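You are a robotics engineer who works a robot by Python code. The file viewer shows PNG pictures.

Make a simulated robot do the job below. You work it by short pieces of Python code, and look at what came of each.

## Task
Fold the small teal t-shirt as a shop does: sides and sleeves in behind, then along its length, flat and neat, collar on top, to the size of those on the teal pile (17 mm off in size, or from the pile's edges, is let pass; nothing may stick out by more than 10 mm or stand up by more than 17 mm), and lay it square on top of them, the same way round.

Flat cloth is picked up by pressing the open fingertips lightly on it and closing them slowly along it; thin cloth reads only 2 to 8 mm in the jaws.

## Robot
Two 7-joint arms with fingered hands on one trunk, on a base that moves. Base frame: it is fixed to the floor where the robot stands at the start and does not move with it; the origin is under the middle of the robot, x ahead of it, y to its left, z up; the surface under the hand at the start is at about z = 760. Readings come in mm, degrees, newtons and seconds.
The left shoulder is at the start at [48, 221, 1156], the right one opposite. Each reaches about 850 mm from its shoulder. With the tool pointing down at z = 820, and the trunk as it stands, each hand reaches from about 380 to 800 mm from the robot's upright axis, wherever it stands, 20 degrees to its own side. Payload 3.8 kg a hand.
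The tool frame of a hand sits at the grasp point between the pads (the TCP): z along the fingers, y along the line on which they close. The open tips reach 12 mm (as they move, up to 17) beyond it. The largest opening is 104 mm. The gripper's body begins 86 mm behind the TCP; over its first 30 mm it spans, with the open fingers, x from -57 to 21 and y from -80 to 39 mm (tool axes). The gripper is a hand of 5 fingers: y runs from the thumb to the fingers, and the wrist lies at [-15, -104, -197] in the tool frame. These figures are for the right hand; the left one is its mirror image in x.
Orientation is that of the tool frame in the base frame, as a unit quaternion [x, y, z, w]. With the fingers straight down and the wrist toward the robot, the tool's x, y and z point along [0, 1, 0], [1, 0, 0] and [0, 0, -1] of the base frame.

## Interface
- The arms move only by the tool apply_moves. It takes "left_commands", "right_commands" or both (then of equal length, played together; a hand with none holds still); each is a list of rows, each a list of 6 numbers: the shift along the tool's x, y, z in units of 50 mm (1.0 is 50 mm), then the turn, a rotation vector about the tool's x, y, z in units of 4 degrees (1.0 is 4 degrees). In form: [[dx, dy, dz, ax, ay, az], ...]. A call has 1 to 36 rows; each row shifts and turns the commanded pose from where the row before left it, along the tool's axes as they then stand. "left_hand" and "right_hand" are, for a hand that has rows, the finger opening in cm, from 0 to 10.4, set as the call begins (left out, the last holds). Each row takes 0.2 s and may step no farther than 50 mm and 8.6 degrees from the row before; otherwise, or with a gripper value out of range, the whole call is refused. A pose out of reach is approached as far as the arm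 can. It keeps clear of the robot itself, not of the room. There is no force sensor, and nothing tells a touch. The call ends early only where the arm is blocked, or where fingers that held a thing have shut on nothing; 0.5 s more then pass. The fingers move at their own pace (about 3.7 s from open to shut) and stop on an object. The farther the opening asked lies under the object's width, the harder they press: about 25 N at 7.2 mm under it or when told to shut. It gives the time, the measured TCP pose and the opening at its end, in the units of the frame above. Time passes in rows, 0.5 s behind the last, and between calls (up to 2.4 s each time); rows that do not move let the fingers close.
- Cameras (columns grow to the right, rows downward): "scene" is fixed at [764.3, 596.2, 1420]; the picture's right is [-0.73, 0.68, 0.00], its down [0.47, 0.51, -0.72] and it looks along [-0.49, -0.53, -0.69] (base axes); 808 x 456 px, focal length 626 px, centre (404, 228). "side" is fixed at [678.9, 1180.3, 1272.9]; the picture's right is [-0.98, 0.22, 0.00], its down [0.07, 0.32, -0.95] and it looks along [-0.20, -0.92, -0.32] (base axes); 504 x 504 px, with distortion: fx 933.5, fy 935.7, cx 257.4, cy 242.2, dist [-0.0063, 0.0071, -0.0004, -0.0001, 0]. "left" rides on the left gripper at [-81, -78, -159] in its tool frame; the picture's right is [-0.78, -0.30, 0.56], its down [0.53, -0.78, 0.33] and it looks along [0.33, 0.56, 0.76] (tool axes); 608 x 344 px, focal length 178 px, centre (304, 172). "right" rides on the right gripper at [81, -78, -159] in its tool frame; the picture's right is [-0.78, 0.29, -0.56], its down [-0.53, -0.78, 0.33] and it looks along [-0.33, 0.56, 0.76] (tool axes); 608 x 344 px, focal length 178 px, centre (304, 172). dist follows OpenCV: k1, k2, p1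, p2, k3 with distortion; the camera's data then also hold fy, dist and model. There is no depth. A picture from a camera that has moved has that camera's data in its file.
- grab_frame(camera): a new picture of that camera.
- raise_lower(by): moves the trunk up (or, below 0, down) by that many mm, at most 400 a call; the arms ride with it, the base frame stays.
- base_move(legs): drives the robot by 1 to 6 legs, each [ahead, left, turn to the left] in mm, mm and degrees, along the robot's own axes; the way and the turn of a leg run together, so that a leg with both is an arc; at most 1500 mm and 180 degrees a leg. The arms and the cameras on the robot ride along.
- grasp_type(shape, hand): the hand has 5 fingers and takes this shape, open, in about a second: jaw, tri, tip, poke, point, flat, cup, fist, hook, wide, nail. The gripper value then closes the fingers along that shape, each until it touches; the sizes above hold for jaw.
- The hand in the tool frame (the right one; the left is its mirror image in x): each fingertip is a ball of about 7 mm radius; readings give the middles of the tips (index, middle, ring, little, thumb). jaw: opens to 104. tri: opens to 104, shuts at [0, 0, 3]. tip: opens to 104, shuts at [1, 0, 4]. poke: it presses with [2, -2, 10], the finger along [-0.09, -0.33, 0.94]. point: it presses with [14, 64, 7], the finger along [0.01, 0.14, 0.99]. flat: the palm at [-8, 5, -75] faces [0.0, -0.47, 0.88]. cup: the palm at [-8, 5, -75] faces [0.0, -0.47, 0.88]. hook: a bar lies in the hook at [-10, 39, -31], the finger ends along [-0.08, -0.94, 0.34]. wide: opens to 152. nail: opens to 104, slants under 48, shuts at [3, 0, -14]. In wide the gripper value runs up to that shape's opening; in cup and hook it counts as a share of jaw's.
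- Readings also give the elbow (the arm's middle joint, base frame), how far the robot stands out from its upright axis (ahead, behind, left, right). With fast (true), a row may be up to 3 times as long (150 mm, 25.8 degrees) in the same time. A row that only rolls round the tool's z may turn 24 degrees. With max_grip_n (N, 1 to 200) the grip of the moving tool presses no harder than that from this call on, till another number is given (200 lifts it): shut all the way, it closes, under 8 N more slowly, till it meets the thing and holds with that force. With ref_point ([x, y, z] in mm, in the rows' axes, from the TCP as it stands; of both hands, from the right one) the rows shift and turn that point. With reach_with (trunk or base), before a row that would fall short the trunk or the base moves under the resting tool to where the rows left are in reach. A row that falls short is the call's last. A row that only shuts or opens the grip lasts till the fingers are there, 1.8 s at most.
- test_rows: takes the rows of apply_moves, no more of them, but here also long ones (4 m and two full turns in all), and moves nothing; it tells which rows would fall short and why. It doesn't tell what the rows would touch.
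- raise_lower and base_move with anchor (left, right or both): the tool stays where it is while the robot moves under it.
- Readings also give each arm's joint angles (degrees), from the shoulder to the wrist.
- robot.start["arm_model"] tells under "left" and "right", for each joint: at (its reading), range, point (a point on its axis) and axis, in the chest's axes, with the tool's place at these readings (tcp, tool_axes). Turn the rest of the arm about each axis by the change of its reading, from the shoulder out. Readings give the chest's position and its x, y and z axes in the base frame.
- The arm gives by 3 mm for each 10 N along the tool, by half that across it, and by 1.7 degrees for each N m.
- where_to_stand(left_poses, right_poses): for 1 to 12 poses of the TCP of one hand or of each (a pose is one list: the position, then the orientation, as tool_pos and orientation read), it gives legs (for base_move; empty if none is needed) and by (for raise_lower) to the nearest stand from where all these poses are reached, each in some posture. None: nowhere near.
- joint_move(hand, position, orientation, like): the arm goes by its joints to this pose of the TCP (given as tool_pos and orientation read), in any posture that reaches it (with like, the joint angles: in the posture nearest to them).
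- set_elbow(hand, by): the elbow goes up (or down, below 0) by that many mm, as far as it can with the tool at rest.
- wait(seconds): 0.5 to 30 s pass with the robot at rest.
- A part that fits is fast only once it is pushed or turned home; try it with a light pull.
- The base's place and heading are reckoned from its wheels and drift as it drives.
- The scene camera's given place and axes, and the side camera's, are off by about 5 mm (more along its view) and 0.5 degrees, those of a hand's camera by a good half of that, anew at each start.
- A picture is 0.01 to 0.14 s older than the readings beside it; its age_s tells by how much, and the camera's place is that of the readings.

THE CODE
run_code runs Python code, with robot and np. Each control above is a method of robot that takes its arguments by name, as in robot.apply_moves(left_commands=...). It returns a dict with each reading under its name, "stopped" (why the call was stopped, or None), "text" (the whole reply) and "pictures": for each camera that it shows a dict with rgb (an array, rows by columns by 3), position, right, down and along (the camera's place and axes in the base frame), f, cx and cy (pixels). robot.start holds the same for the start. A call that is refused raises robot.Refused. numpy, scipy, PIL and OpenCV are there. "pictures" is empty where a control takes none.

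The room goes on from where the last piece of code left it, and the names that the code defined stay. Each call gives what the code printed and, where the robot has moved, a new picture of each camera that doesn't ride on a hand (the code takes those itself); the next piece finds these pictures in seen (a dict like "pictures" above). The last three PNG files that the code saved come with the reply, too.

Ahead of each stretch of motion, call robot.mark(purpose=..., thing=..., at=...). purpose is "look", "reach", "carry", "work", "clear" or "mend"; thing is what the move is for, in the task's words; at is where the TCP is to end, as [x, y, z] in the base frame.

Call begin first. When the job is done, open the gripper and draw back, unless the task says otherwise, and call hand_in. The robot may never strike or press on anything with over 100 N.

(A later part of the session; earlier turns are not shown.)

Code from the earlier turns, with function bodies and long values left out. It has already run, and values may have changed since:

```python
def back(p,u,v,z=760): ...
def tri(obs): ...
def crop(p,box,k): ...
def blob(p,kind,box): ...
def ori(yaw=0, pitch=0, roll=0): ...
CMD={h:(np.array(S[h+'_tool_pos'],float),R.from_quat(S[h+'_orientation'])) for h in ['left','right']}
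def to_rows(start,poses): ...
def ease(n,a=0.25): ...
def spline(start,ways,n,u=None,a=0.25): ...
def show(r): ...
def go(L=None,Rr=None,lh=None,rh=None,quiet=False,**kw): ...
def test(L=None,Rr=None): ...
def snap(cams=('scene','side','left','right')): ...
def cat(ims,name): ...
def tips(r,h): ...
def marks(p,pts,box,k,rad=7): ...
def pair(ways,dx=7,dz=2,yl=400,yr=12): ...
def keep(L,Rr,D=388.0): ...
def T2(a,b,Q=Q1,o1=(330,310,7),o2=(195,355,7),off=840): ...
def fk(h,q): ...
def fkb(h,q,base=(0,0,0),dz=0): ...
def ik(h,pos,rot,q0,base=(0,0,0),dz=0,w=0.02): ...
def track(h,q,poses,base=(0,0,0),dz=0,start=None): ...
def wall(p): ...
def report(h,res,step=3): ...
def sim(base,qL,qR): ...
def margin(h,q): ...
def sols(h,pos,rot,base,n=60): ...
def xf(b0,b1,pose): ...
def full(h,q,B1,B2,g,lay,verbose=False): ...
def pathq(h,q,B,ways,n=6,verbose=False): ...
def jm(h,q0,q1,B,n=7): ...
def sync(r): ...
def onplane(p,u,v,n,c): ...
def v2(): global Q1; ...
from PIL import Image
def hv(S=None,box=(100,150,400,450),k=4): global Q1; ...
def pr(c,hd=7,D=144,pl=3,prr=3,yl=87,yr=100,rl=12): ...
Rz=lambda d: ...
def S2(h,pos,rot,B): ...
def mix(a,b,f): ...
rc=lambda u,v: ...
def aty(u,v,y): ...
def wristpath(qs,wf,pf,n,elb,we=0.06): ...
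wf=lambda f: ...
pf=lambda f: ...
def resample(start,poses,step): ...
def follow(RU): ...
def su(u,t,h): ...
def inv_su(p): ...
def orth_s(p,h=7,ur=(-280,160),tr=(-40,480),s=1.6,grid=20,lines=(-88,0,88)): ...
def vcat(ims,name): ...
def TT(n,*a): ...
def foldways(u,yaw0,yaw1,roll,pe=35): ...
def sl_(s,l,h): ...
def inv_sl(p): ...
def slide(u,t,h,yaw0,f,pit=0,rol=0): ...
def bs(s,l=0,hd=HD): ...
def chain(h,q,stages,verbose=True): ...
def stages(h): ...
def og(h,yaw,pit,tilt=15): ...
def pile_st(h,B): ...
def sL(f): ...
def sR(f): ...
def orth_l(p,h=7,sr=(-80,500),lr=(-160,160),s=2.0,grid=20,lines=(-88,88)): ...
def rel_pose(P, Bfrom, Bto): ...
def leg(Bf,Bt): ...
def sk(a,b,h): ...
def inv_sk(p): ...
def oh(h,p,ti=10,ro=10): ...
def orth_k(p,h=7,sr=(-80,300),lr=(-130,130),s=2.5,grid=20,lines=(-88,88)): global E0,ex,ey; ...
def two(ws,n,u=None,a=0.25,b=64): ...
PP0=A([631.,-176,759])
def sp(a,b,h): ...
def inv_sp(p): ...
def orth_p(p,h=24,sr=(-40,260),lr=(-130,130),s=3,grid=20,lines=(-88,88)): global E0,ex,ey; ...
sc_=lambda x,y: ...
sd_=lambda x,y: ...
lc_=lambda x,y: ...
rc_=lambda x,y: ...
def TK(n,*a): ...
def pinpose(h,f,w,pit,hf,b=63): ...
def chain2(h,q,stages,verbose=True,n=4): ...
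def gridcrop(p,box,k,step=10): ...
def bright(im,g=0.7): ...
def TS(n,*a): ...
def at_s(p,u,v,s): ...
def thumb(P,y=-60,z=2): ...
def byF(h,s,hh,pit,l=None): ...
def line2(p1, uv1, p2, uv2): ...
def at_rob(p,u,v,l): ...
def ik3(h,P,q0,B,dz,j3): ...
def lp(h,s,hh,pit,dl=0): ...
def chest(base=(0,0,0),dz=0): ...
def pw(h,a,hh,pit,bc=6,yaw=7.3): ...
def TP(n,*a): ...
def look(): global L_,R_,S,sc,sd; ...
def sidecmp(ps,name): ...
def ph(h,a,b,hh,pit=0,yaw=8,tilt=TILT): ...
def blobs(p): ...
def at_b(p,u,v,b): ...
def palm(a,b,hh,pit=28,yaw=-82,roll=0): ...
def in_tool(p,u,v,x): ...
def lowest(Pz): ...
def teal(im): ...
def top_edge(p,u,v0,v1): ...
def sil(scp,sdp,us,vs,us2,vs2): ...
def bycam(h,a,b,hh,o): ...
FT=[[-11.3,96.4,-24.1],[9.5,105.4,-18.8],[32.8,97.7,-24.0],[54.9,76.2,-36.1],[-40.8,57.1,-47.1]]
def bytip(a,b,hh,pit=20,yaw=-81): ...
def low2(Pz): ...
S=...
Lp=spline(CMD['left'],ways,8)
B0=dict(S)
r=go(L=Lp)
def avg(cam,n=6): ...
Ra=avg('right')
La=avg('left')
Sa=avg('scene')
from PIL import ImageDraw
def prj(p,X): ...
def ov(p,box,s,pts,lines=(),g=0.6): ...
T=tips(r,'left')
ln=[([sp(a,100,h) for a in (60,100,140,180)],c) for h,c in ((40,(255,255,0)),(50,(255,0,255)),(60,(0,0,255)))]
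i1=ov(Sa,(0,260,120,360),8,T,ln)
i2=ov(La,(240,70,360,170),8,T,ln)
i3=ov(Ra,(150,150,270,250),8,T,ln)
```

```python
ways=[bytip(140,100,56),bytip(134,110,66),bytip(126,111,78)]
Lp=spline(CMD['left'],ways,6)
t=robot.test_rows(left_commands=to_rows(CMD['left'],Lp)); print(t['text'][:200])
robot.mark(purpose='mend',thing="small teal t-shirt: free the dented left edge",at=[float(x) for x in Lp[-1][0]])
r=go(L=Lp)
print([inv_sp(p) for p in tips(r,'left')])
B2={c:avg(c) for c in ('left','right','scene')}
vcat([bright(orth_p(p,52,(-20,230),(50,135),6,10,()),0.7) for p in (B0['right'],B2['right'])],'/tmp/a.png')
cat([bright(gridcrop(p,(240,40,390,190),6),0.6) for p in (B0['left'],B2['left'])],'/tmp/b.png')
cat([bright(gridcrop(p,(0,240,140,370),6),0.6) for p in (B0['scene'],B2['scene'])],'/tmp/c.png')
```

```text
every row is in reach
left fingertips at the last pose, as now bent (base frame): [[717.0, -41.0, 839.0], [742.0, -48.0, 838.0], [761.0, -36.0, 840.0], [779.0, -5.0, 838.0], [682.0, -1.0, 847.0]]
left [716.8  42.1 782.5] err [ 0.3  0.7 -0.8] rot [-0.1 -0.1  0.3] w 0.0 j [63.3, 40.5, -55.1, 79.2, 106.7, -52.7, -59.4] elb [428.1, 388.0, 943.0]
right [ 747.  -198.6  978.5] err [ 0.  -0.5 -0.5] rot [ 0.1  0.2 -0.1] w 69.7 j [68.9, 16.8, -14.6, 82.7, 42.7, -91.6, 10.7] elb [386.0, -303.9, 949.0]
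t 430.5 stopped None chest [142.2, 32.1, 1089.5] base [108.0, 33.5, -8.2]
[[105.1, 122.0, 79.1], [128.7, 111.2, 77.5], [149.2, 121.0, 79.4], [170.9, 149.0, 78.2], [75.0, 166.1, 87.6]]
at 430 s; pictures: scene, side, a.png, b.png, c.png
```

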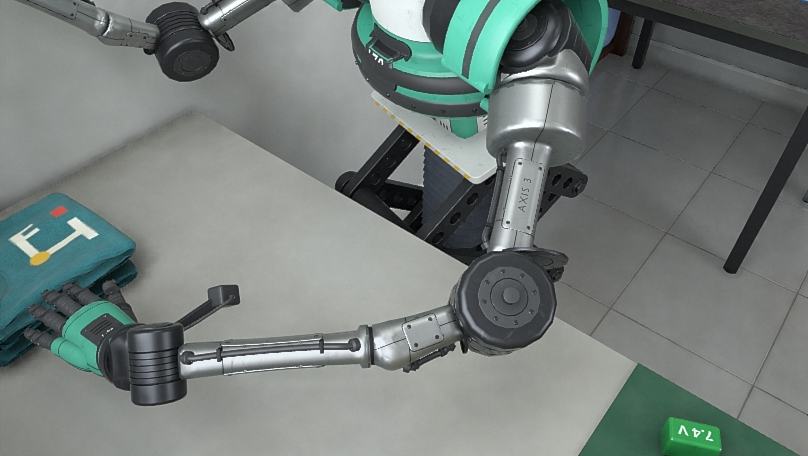

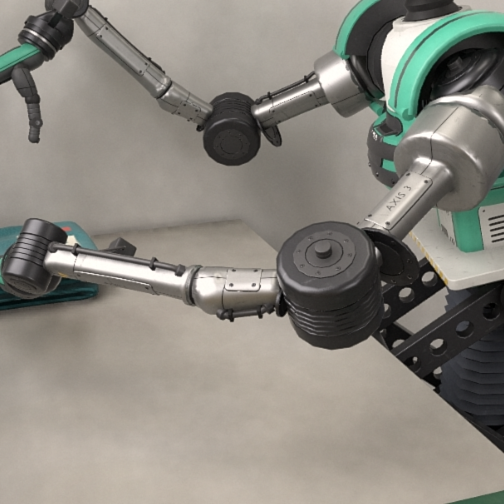

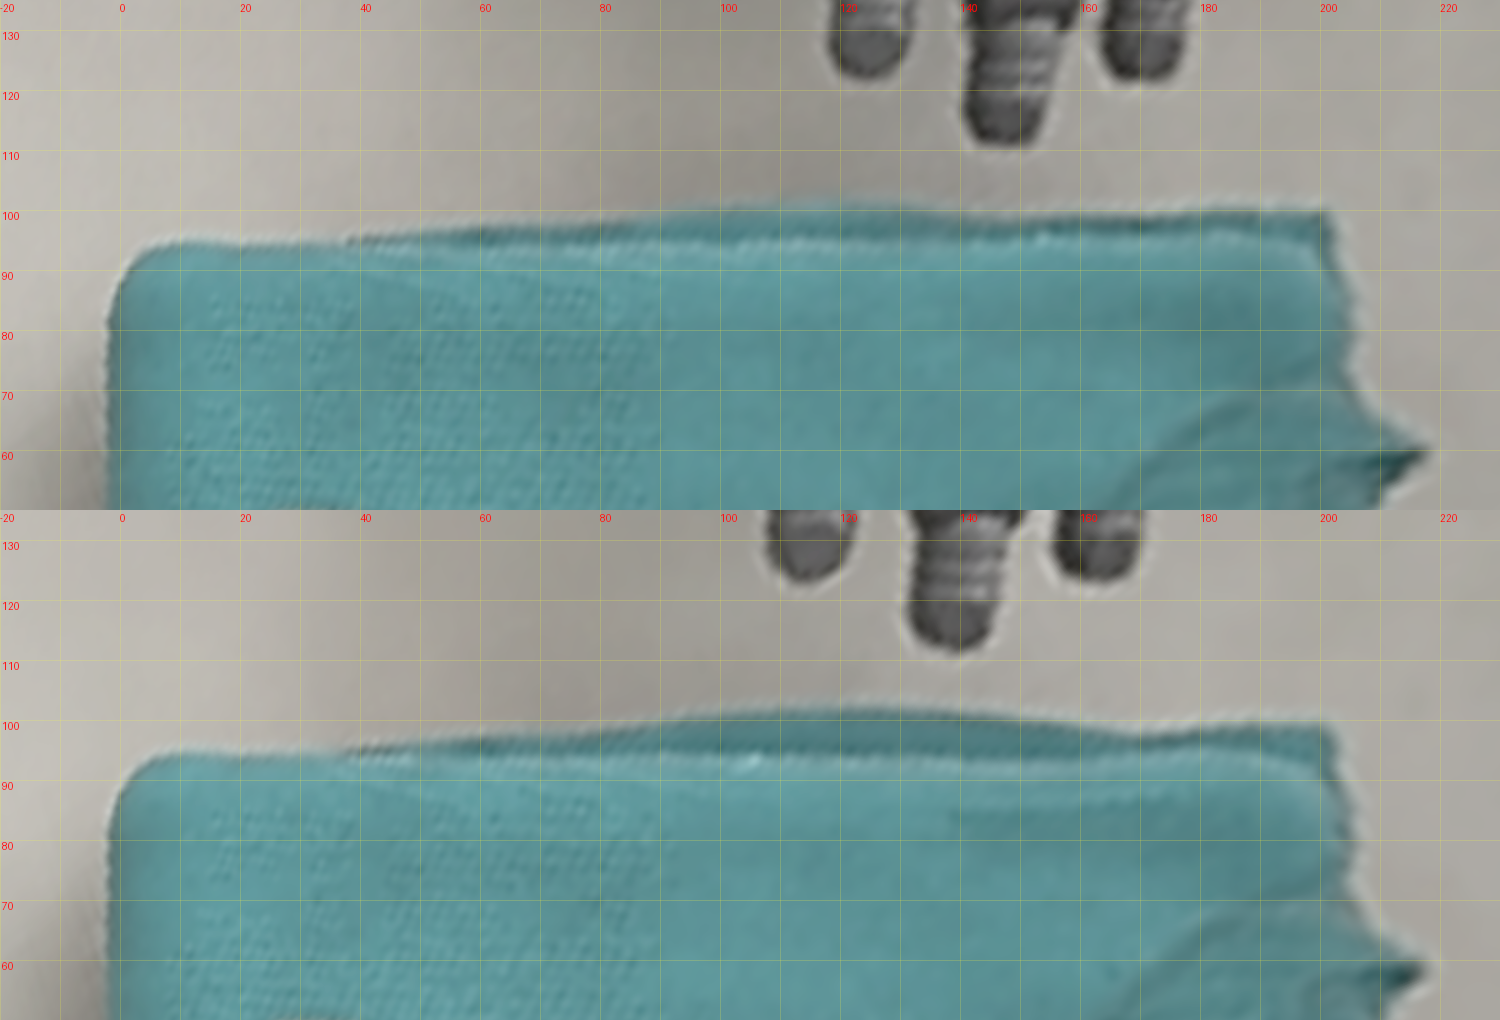

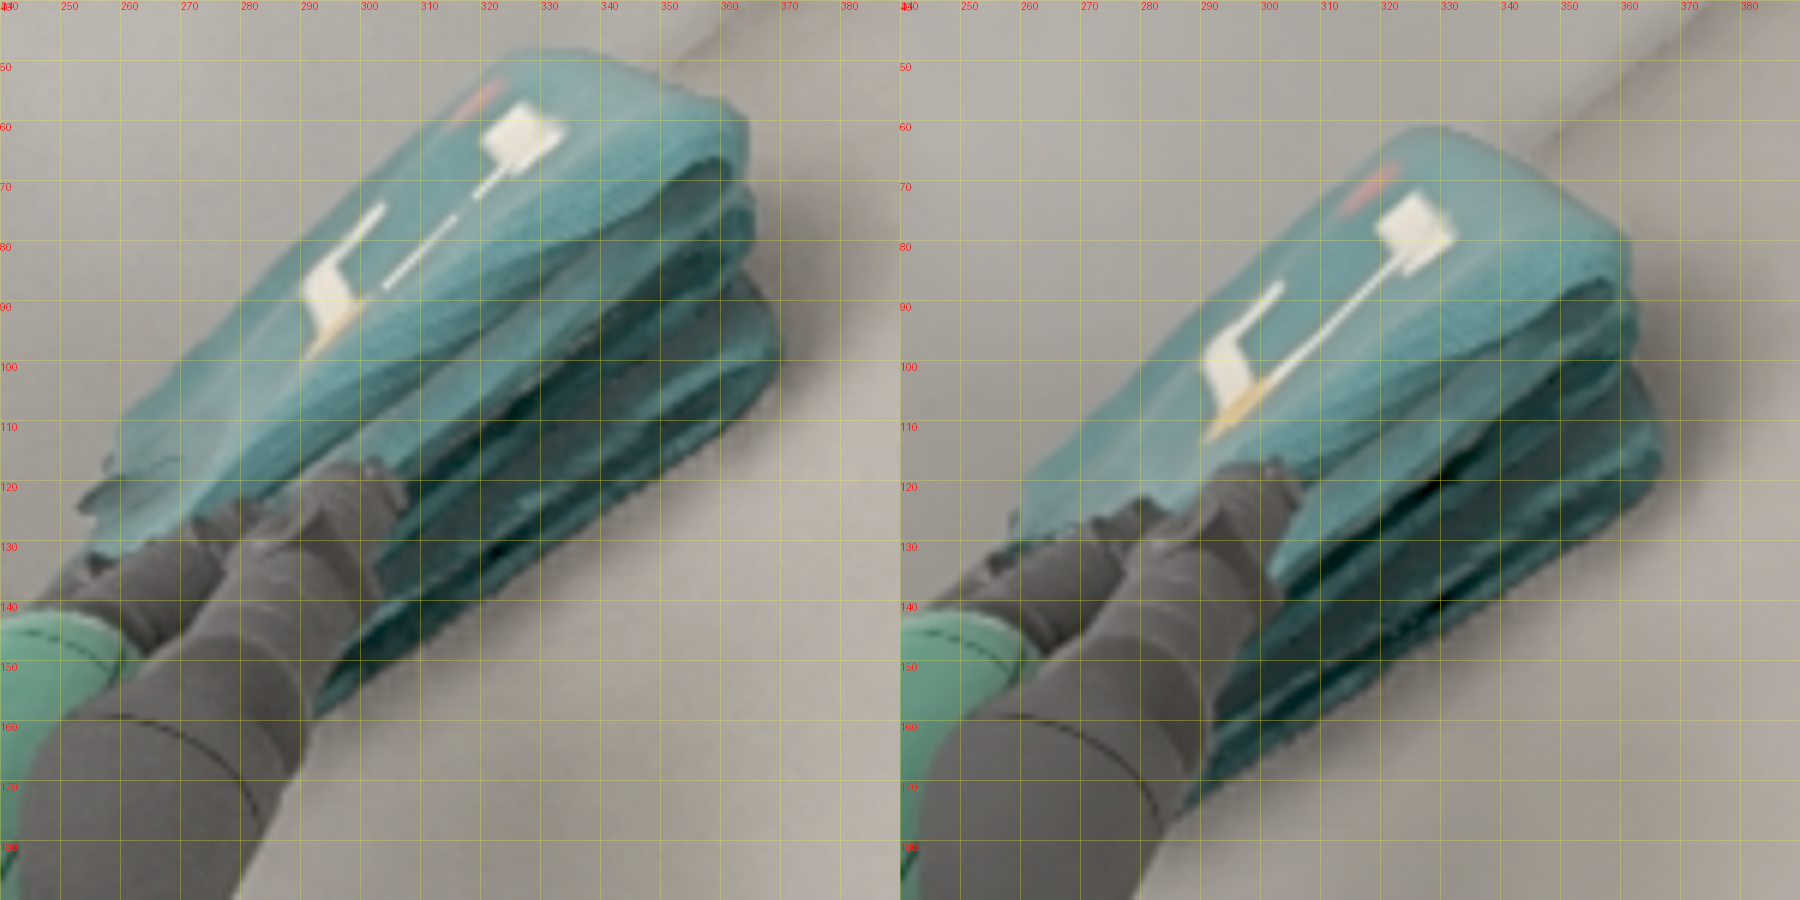

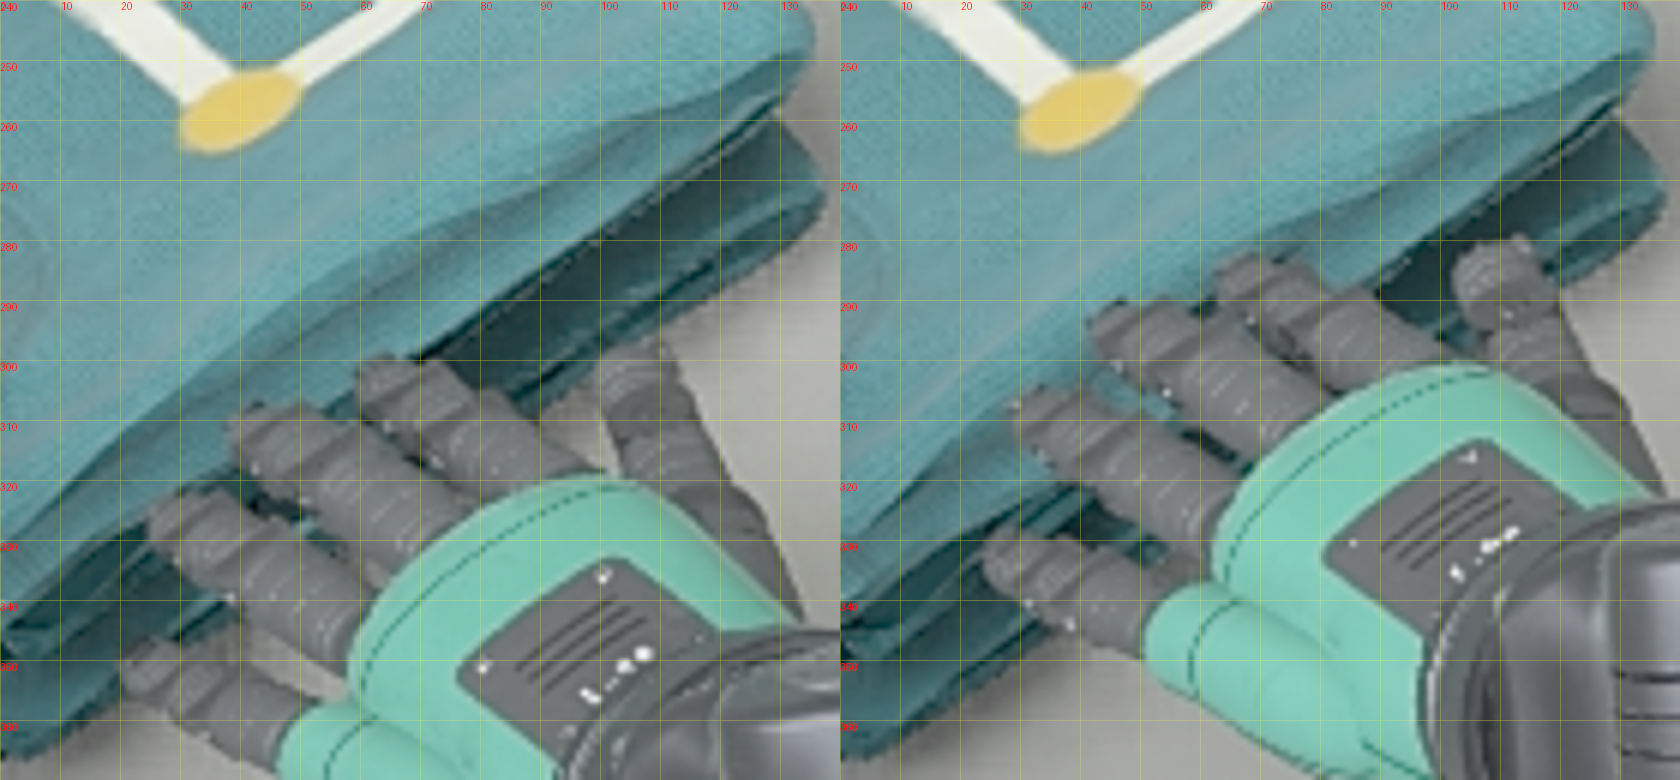

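```python
ways=[bytip(125,92,80),bytip(124,72,77),bytip(124,65,70),bytip(124,66,66.5),bytip(124,73,66)]
Lp=spline(CMD['left'],ways,11,u=[0,19,38,52,62,78])
for p in Lp: print(inv_sp(p[0]+p[1].apply(FT[1])),end=' ')
t=robot.test_rows(left_commands=to_rows(CMD['left'],Lp)); print(t['text'][:100])
assert 'every row is in reach' in t['text']
robot.mark(purpose='work',thing="small teal t-shirt: smooth the chest half's left edge outward",at=[float(x) for x in Lp[-1][0]])
r=go(L=Lp)
print([inv_sp(p) for p in tips(r,'left')])
B3={c:avg(c) for c in ('left','right','scene')}
vcat([bright(orth_p(p,52,(-20,230),(50,135),6,10,()),0.7) for p in (B2['right'],B3['right'])],'/tmp/a.png')
cat([bright(orth_p(p,56,(-40,240),(-110,130),3.2,10,()),0.7) for p in (B2['right'],B3['right'])],'/tmp/b.png')
cat([bright(gridcrop(p,(0,185,145,370),5),0.6) for p in (B2['scene'],B3['scene'])],'/tmp/c.png')
```

```text
[125.9, 108.6, 78.5] [125.5, 102.2, 79.5] [125.1, 93.7, 80.0] [124.6, 84.0, 79.5] [124.1, 74.6, 77.8] [124.0, 68.4, 74.7] [124.0, 65.0, 70.0] [124.0, 65.8, 66.7] [124.0, 68.1, 66.2] [124.0, 71.5, 66.0] [124.0, 73.0, 66.0] every row is in reach
left fingertips at the last pose, as now bent (base frame): [[721.0, -79.0, 82
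left [719.4   4.3 771.4] err [-0.4  0.8  0.1] rot [-0.1 -0.1  0.2] w 0.0 j [65.1, 35.4, -58.3, 76.0, 104.7, -49.9, -58.0] elb [439.9, 362.9, 938.9]
right [ 747.  -198.7  978.5] err [ 0.  -0.6 -0.5] rot [ 0.1  0.2 -0.1] w 69.7 j [69.0, 16.8, -14.6, 82.8, 42.7, -91.7, 10.7] elb [386.1, -304.0, 947.9]
t 433.2 stopped None chest [142.4, 32.0, 1089.0] base [108.0, 33.5, -8.2]
[[102.3, 84.2, 68.0], [125.8, 73.4, 66.4], [146.3, 83.1, 68.3], [168.1, 111.1, 67.1], [72.2, 128.4, 76.5]]
at 433 s; pictures: scene, side, a.png, b.png, c.png
```

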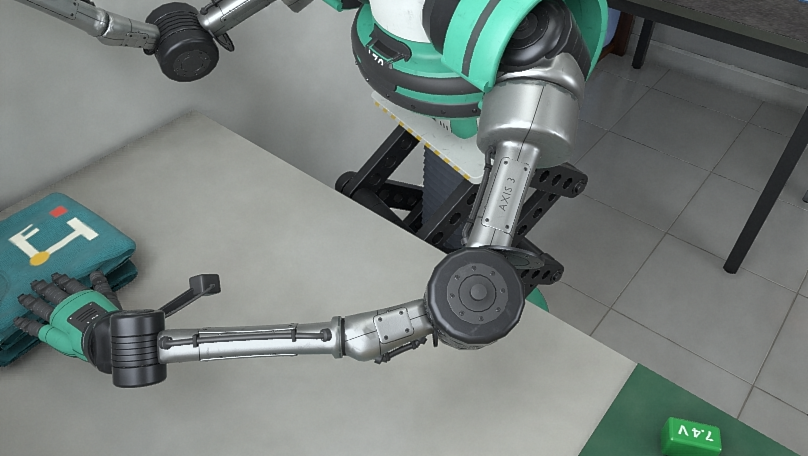

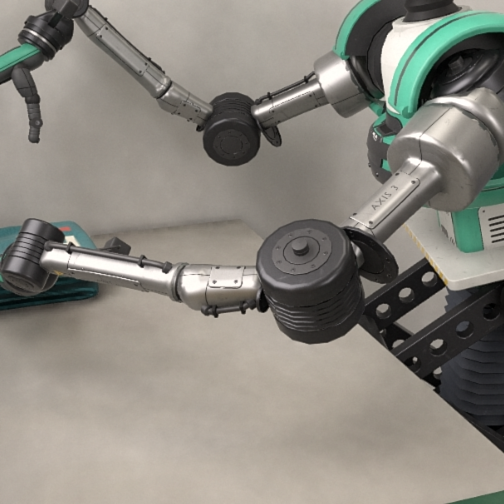

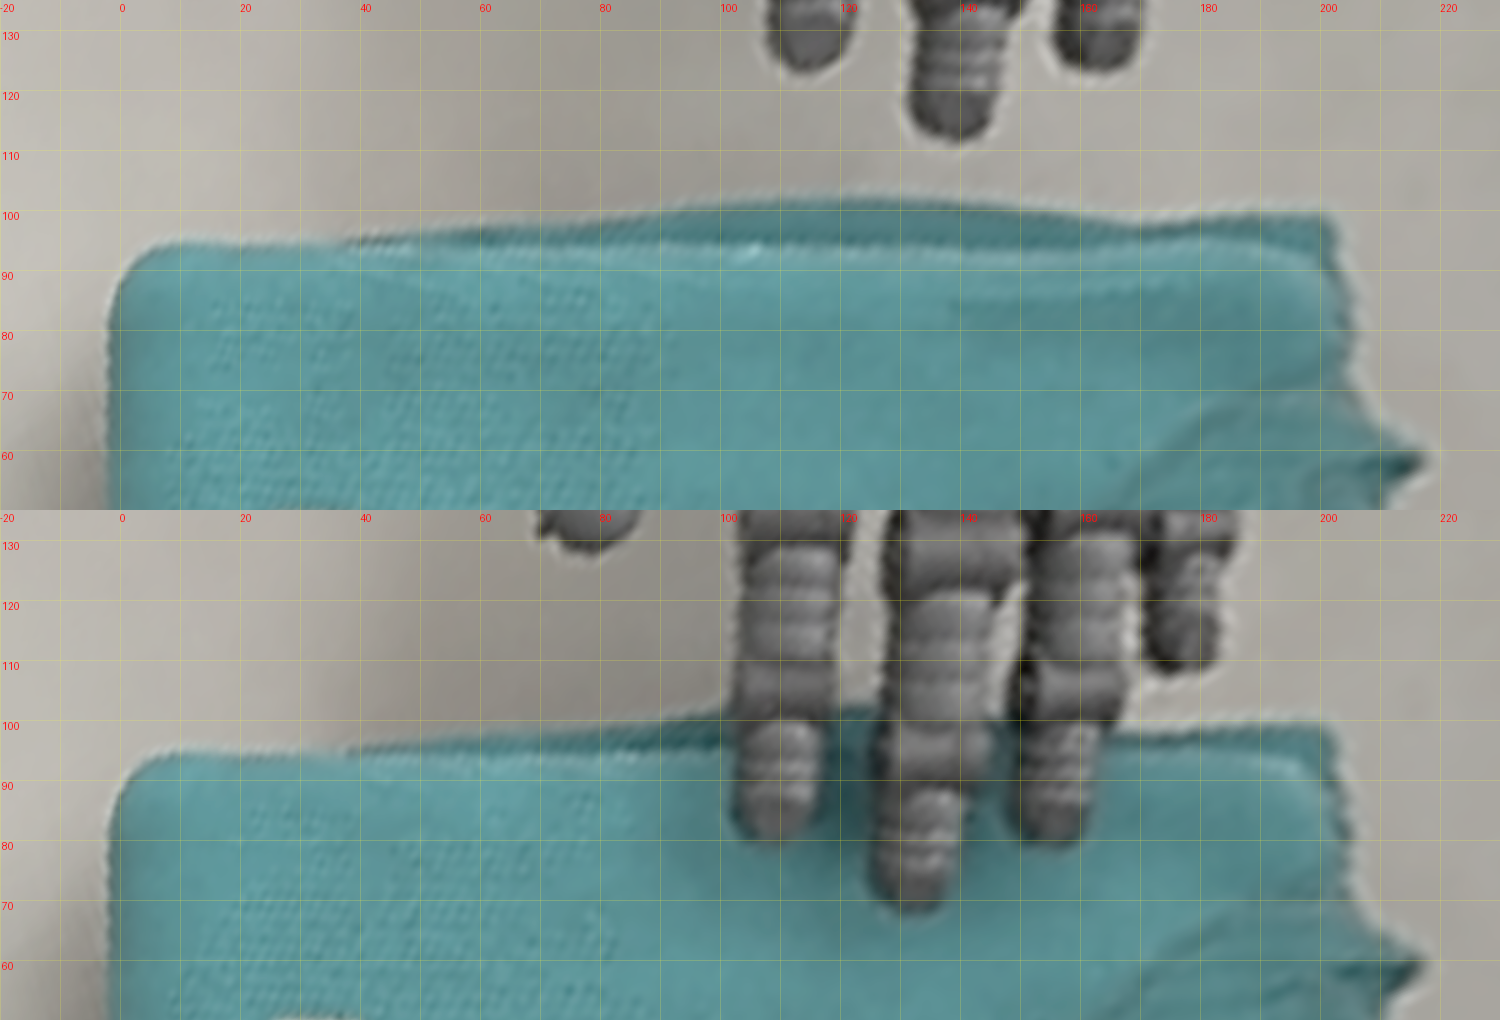

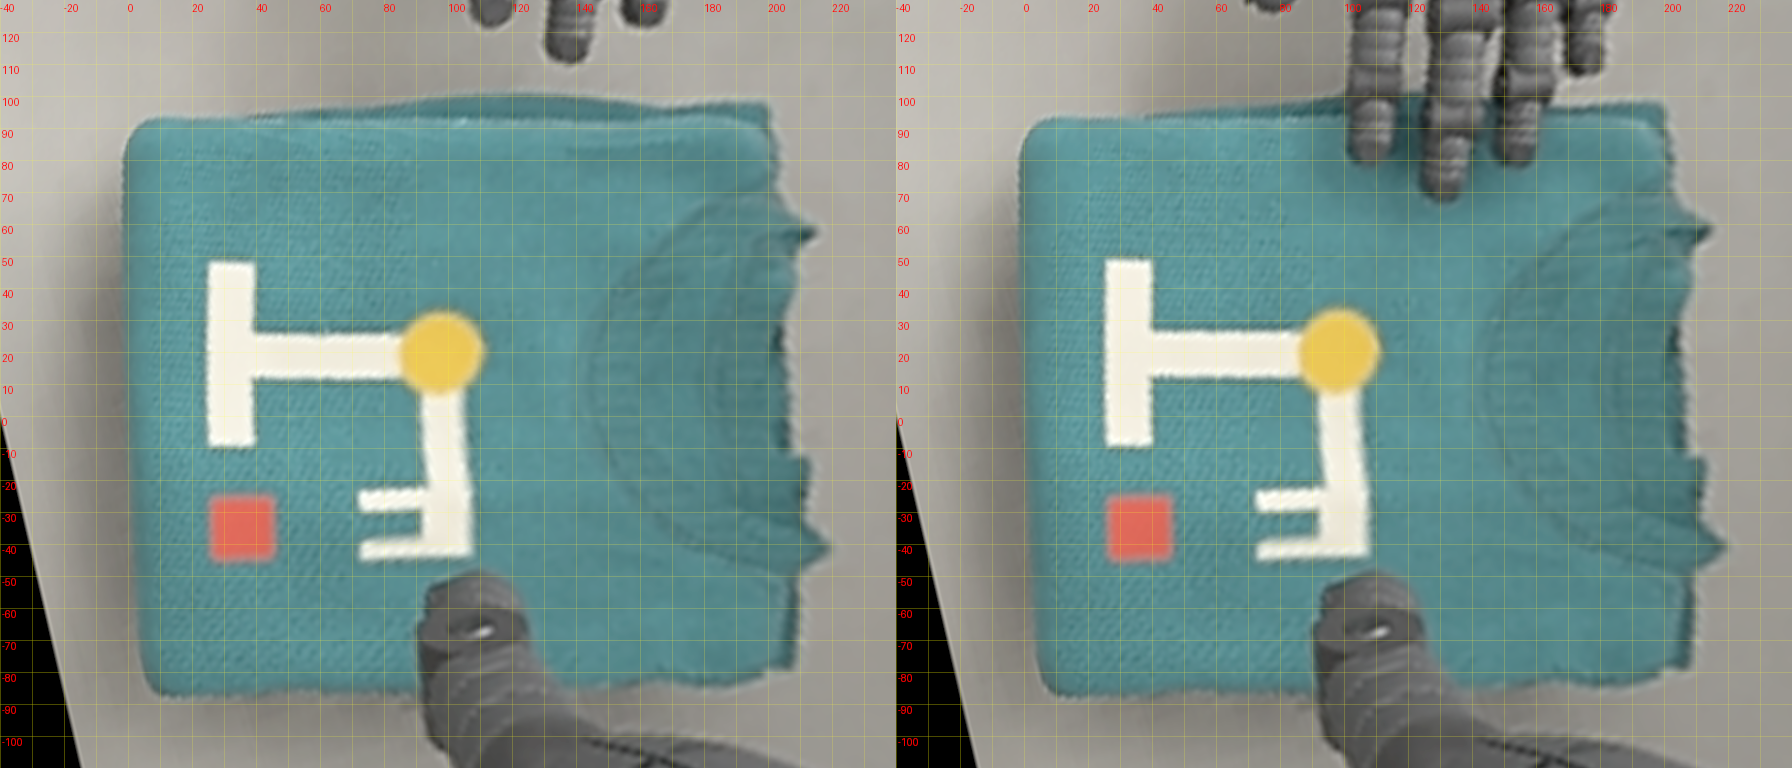

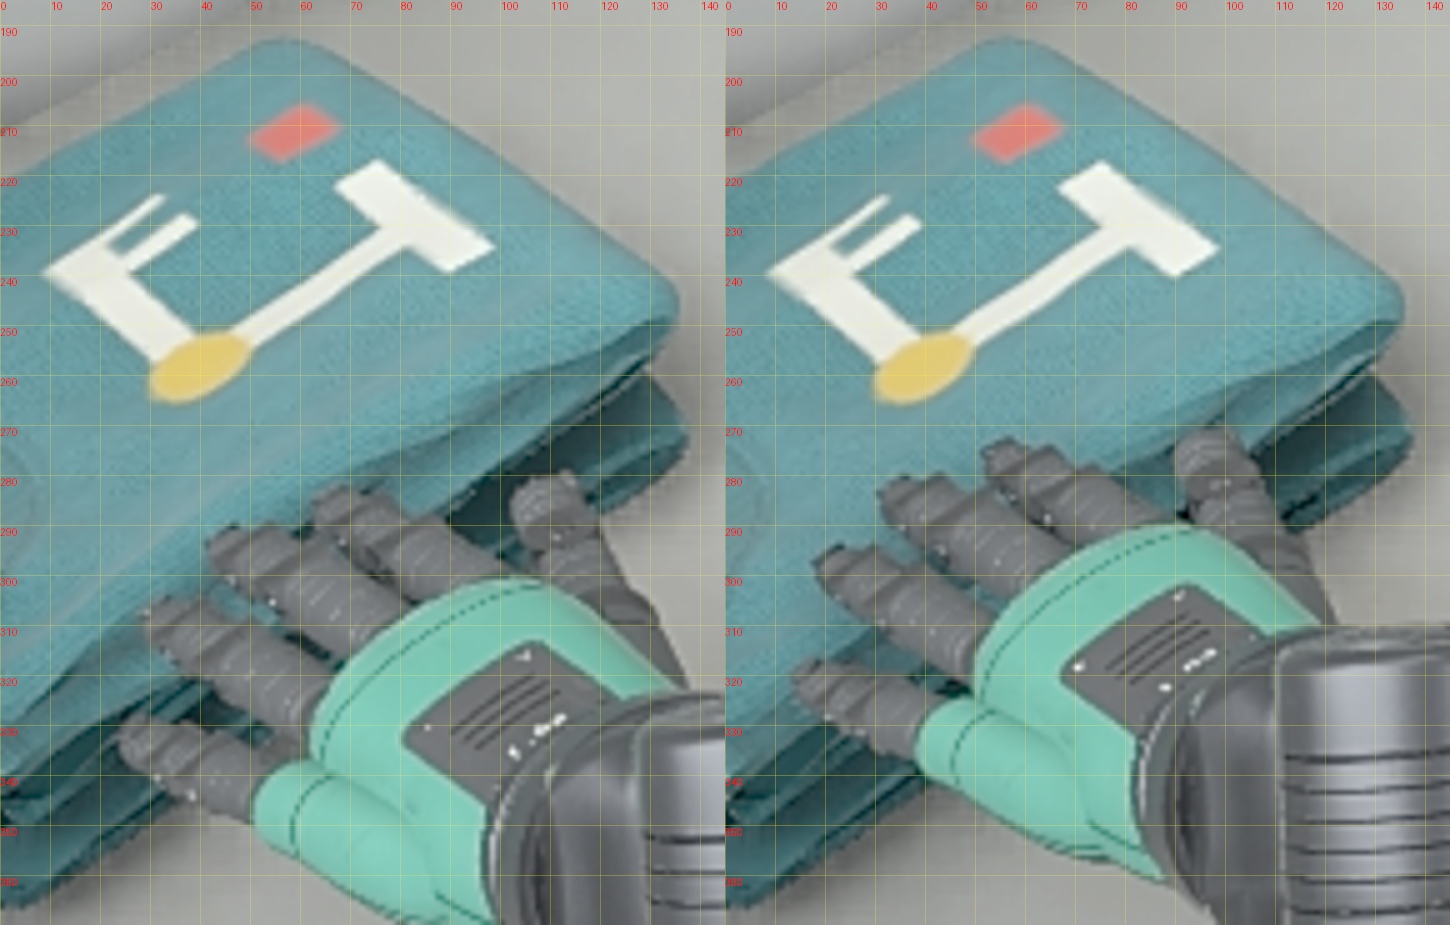

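```python
ways=[bytip(124,75,72),bytip(124,64,76),bytip(124,52,72),bytip(124,50,65.5),bytip(124,51.5,62.3),bytip(124,59,62)]
Lp=spline(CMD['left'],ways,11,u=[0,9,21,34,45,54,72])
for p in Lp: print(inv_sp(p[0]+p[1].apply(FT[1])),end=' ')
t=robot.test_rows(left_commands=to_rows(CMD['left'],Lp)); print(t['text'][:100])
assert 'every row is in reach' in t['text']
robot.mark(purpose='work',thing="small teal t-shirt: smooth the chest half's left edge outward",at=[float(x) for x in Lp[-1][0]])
r=go(L=Lp)
print([inv_sp(p) for p in tips(r,'left')])
B4={c:avg(c) for c in ('left','right','scene')}
def cmp3(P,Q):
    vcat([bright(orth_p(p,52,(-20,230),(50,135),6,10,()),0.7) for p in (P['right'],Q['right'])],'/tmp/a.png')
    cat([bright(orth_p(p,56,(-40,240),(-110,130),3.2,10,()),0.7) for p in (P['right'],Q['right'])],'/tmp/b.png')
    cat([bright(gridcrop(p,(0,185,145,370),5),0.6) for p in (P['scene'],Q['scene'])],'/tmp/c.png')
def logo(p):
    im=p['rgb'].astype(float); out={}
    import scipy.ndimage as ndi
    for nm,w in (('yellow',np.clip((im[...,0]+im[...,1])/2-im[...,2]-50,0,None)*(im[...,1]>110)),('red',np.clip(im[...,0]-im[...,1]-45,0,None))):
        lab,n=ndi.label(w>0)
        if n==0: continue
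        k=1+np.argmax(ndi.sum(w,lab,range(1,n+1))); v,u=ndi.center_of_mass(w,lab,k)
        d=np.array(p['along'])+np.array(p['right'])*(u-p['cx'])/p['f']+np.array(p['down'])*(v-p['cy'])/p['f']
        o=np.array(p['position']); s=(PP0[2]+60-o[2])/d[2]; out[nm]=inv_sp(o+s*d)[:2]
    return out
for q in (B0,B2,B3,B4): print(logo(q['right']))
cmp3(B2,B4)
```

```text
[124.0, 74.2, 67.8] [124.0, 75.0, 71.6] [124.0, 69.7, 75.1] [124.0, 60.9, 75.7] [124.0, 52.9, 72.8] [124.0, 50.5, 68.4] [124.0, 50.2, 64.1] [124.0, 52.0, 62.2] [124.0, 54.8, 62.1] [124.0, 57.8, 62.0] [124.0, 59.0, 62.0] every row is in reach
left fingertips at the last pose, as now bent (base frame): [[723.0, -93.0, 82
left [721.2  -9.2 766.9] err [-0.5  1.1 -0.4] rot [-0.1 -0.1  0.2] w 0.0 j [65.2, 32.9, -58.3, 74.1, 103.4, -49.5, -57.8] elb [443.8, 350.9, 935.0]
right [ 747.  -198.6  978.5] err [ 0.  -0.5 -0.5] rot [ 0.1  0.2 -0.1] w 69.7 j [69.0, 16.8, -14.6, 82.8, 42.7, -91.7, 10.7] elb [386.1, -304.0, 947.9]
t 435.6 stopped None chest [142.3, 32.0, 1089.0] base [108.0, 33.5, -8.2]
[[102.2, 70.6, 63.5], [125.7, 59.8, 61.9], [146.2, 69.5, 63.8], [168.0, 97.5, 62.6], [72.1, 114.8, 72.0]]
{'yellow': [96.4, 20.3], 'red': [35.6, -33.4]}
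{'yellow': [96.4, 20.2], 'red': [35.6, -33.5]}
{'yellow': [97.0, 20.7], 'red': [36.0, -33.4]}
{'yellow': [97.4, 22.0], 'red': [36.4, -33.2]}
at 436 s; pictures: scene, side, a.png, b.png, c.png
```

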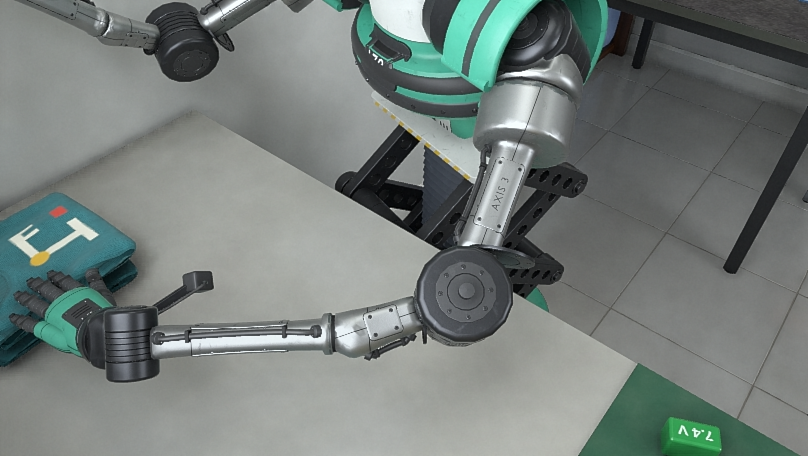

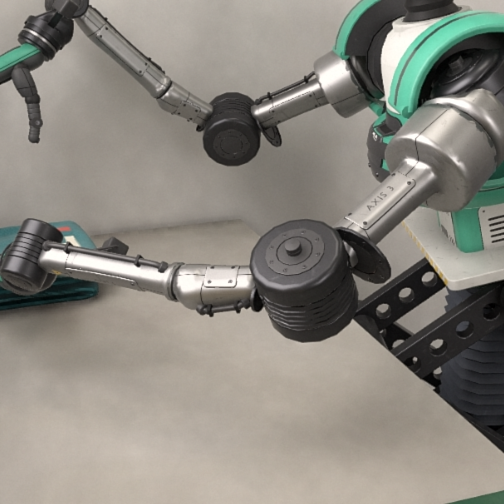

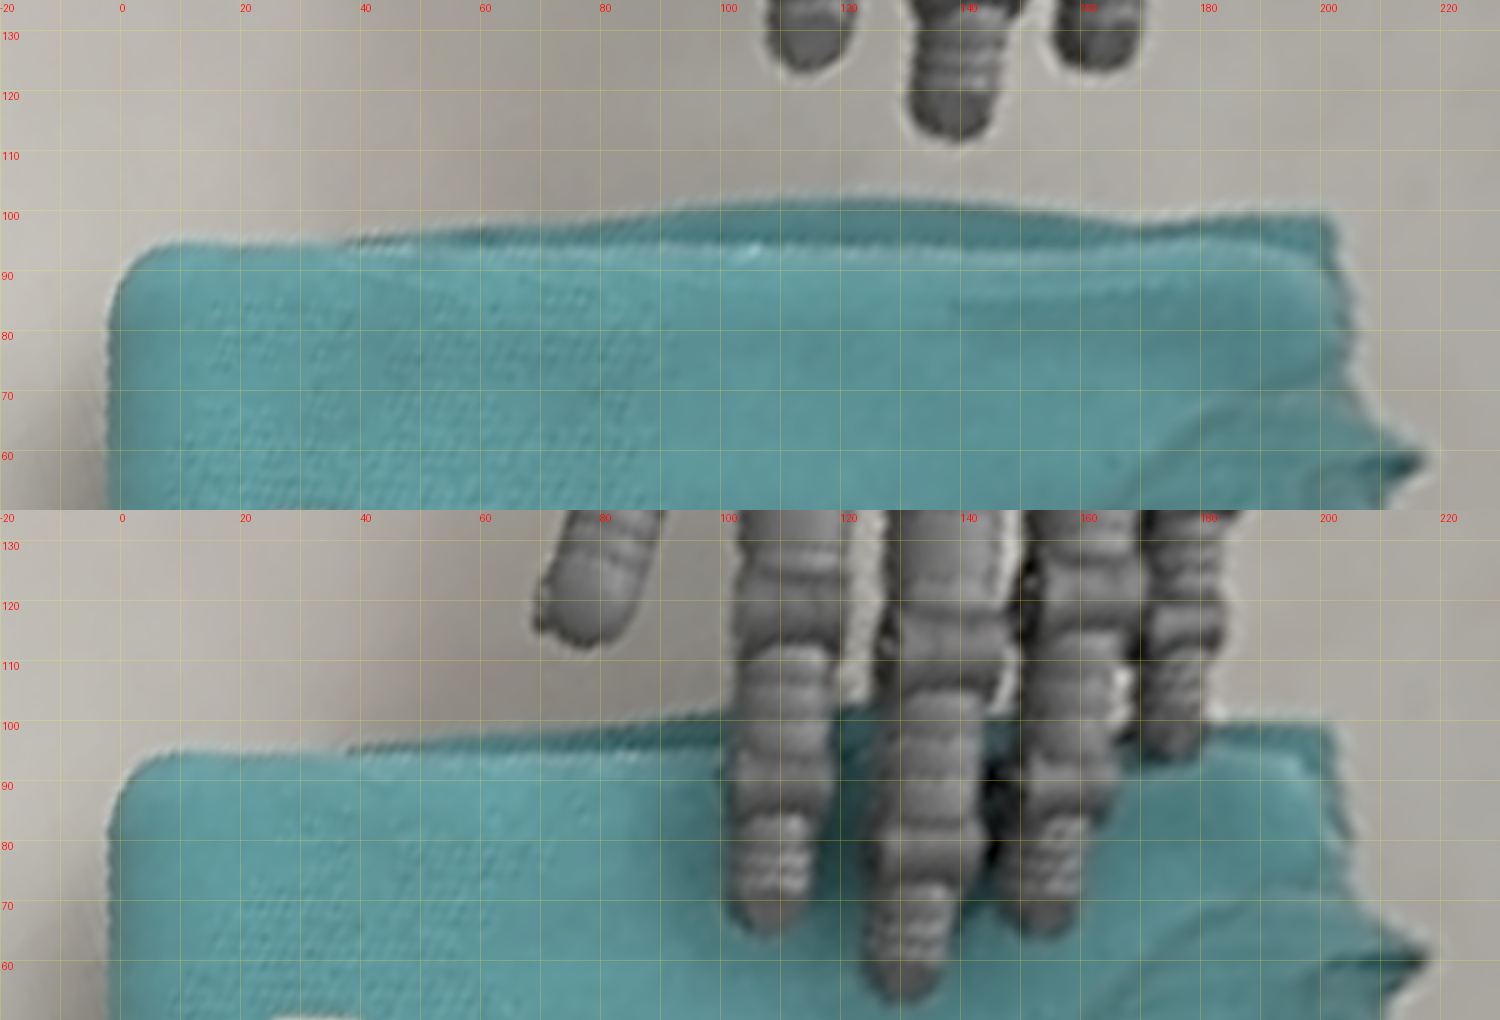

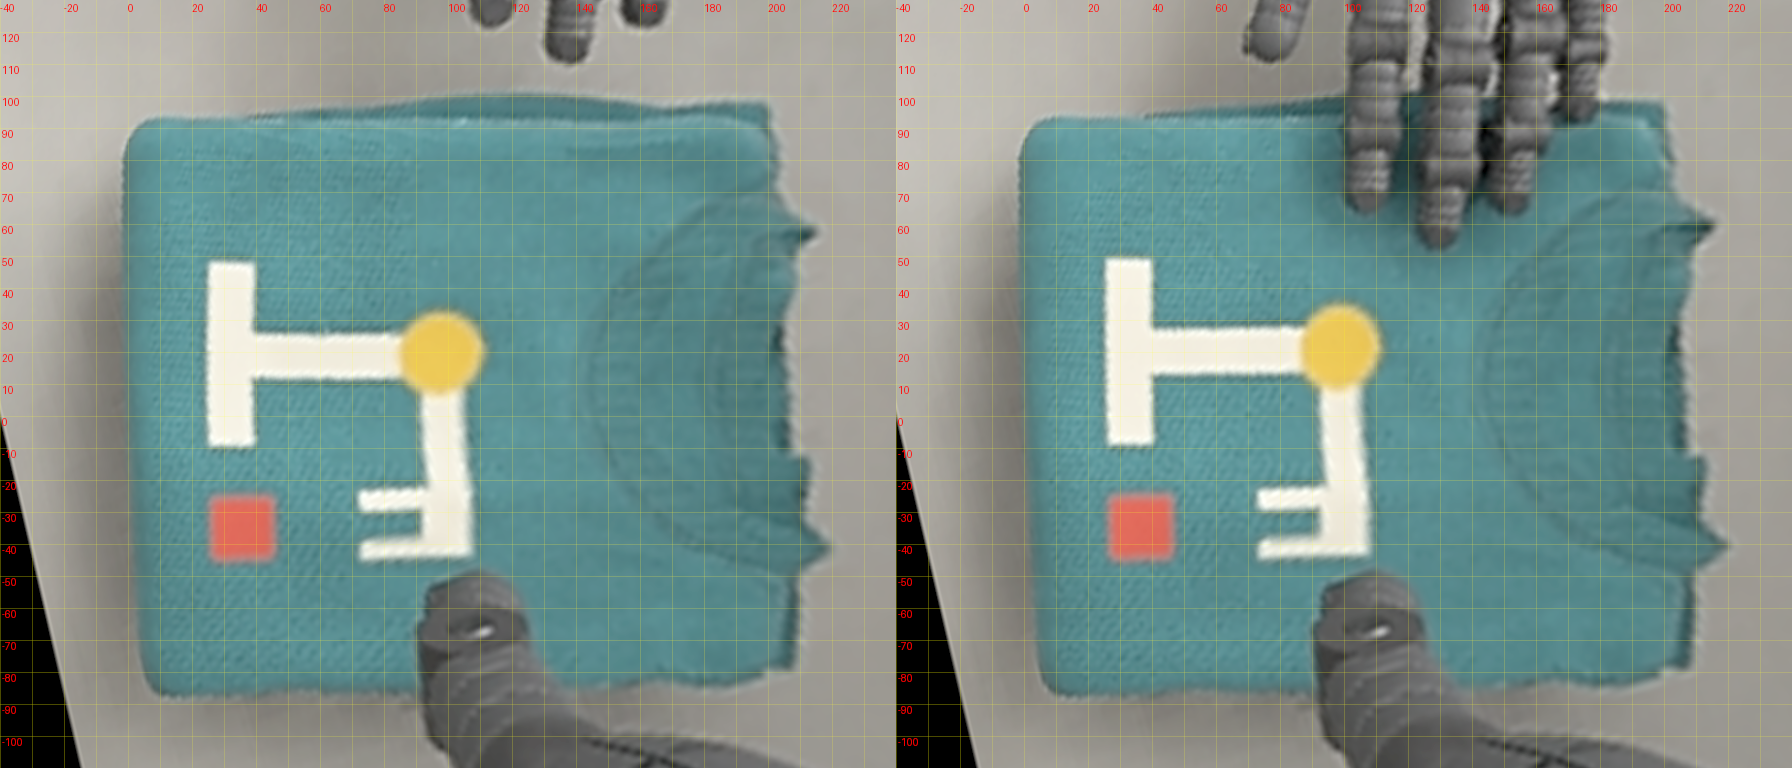

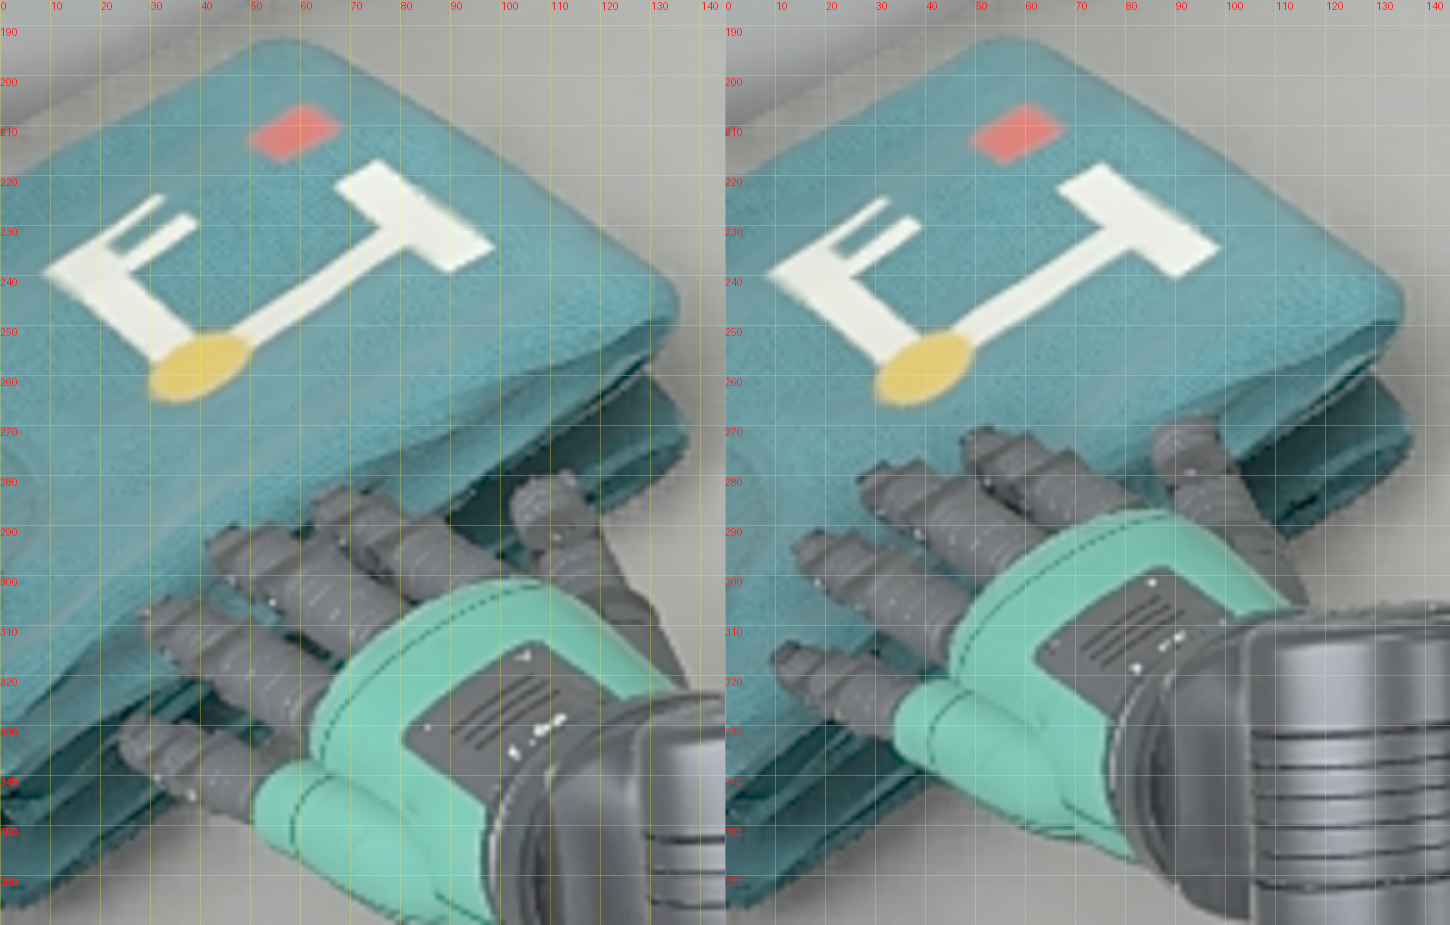

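```python
ways=[bytip(124,60,59.3),bytip(124,67,59)]
Lp=spline(CMD['left'],ways,5,u=[0,6,16])
for p in Lp: print(inv_sp(p[0]+p[1].apply(FT[1])),end=' ')
t=robot.test_rows(left_commands=to_rows(CMD['left'],Lp)); print(t['text'][:100])
assert 'every row is in reach' in t['text']
robot.mark(purpose='work',thing="small teal t-shirt: smooth the chest half's left edge outward",at=[float(x) for x in Lp[-1][0]])
r=go(L=Lp)
print([inv_sp(p) for p in tips(r,'left')])
B5={c:avg(c) for c in ('left','right','scene')}
for q in (B2,B4,B5): print(logo(q['right']))
cmp3(B2,B5)
```

```text
[124.0, 59.2, 60.7] [124.0, 60.0, 59.3] [124.0, 61.8, 59.1] [124.0, 64.9, 59.0] [124.0, 67.0, 59.0] every row is in reach
left fingertips at the last pose, as now bent (base frame): [[721.0, -85.0, 82
left [720.   -1.6 764.5] err [-0.6  0.8  0.2] rot [-0.2 -0.1  0.2] w 0.0 j [64.4, 33.9, -57.7, 74.6, 103.8, -49.8, -58.6] elb [441.0, 356.0, 934.0]
right [ 747.  -198.7  978.5] err [ 0.  -0.6 -0.5] rot [ 0.1  0.2 -0.1] w 69.7 j [69.0, 16.8, -14.6, 82.8, 42.7, -91.7, 10.7] elb [386.1, -304.0, 947.9]
t 437.1 stopped None chest [142.4, 32.0, 1089.0] base [108.0, 33.5, -8.2]
[[102.1, 77.4, 61.0], [125.5, 68.2, 60.6], [146.1, 77.3, 61.6], [167.9, 105.3, 60.3], [72.0, 122.6, 69.6]]
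{'yellow': [96.4, 20.2], 'red': [35.6, -33.5]}
{'yellow': [97.4, 22.0], 'red': [36.4, -33.2]}
{'yellow': [97.9, 23.9], 'red': [37.0, -32.8]}
at 437 s; pictures: scene, side, a.png, b.png, c.png
```

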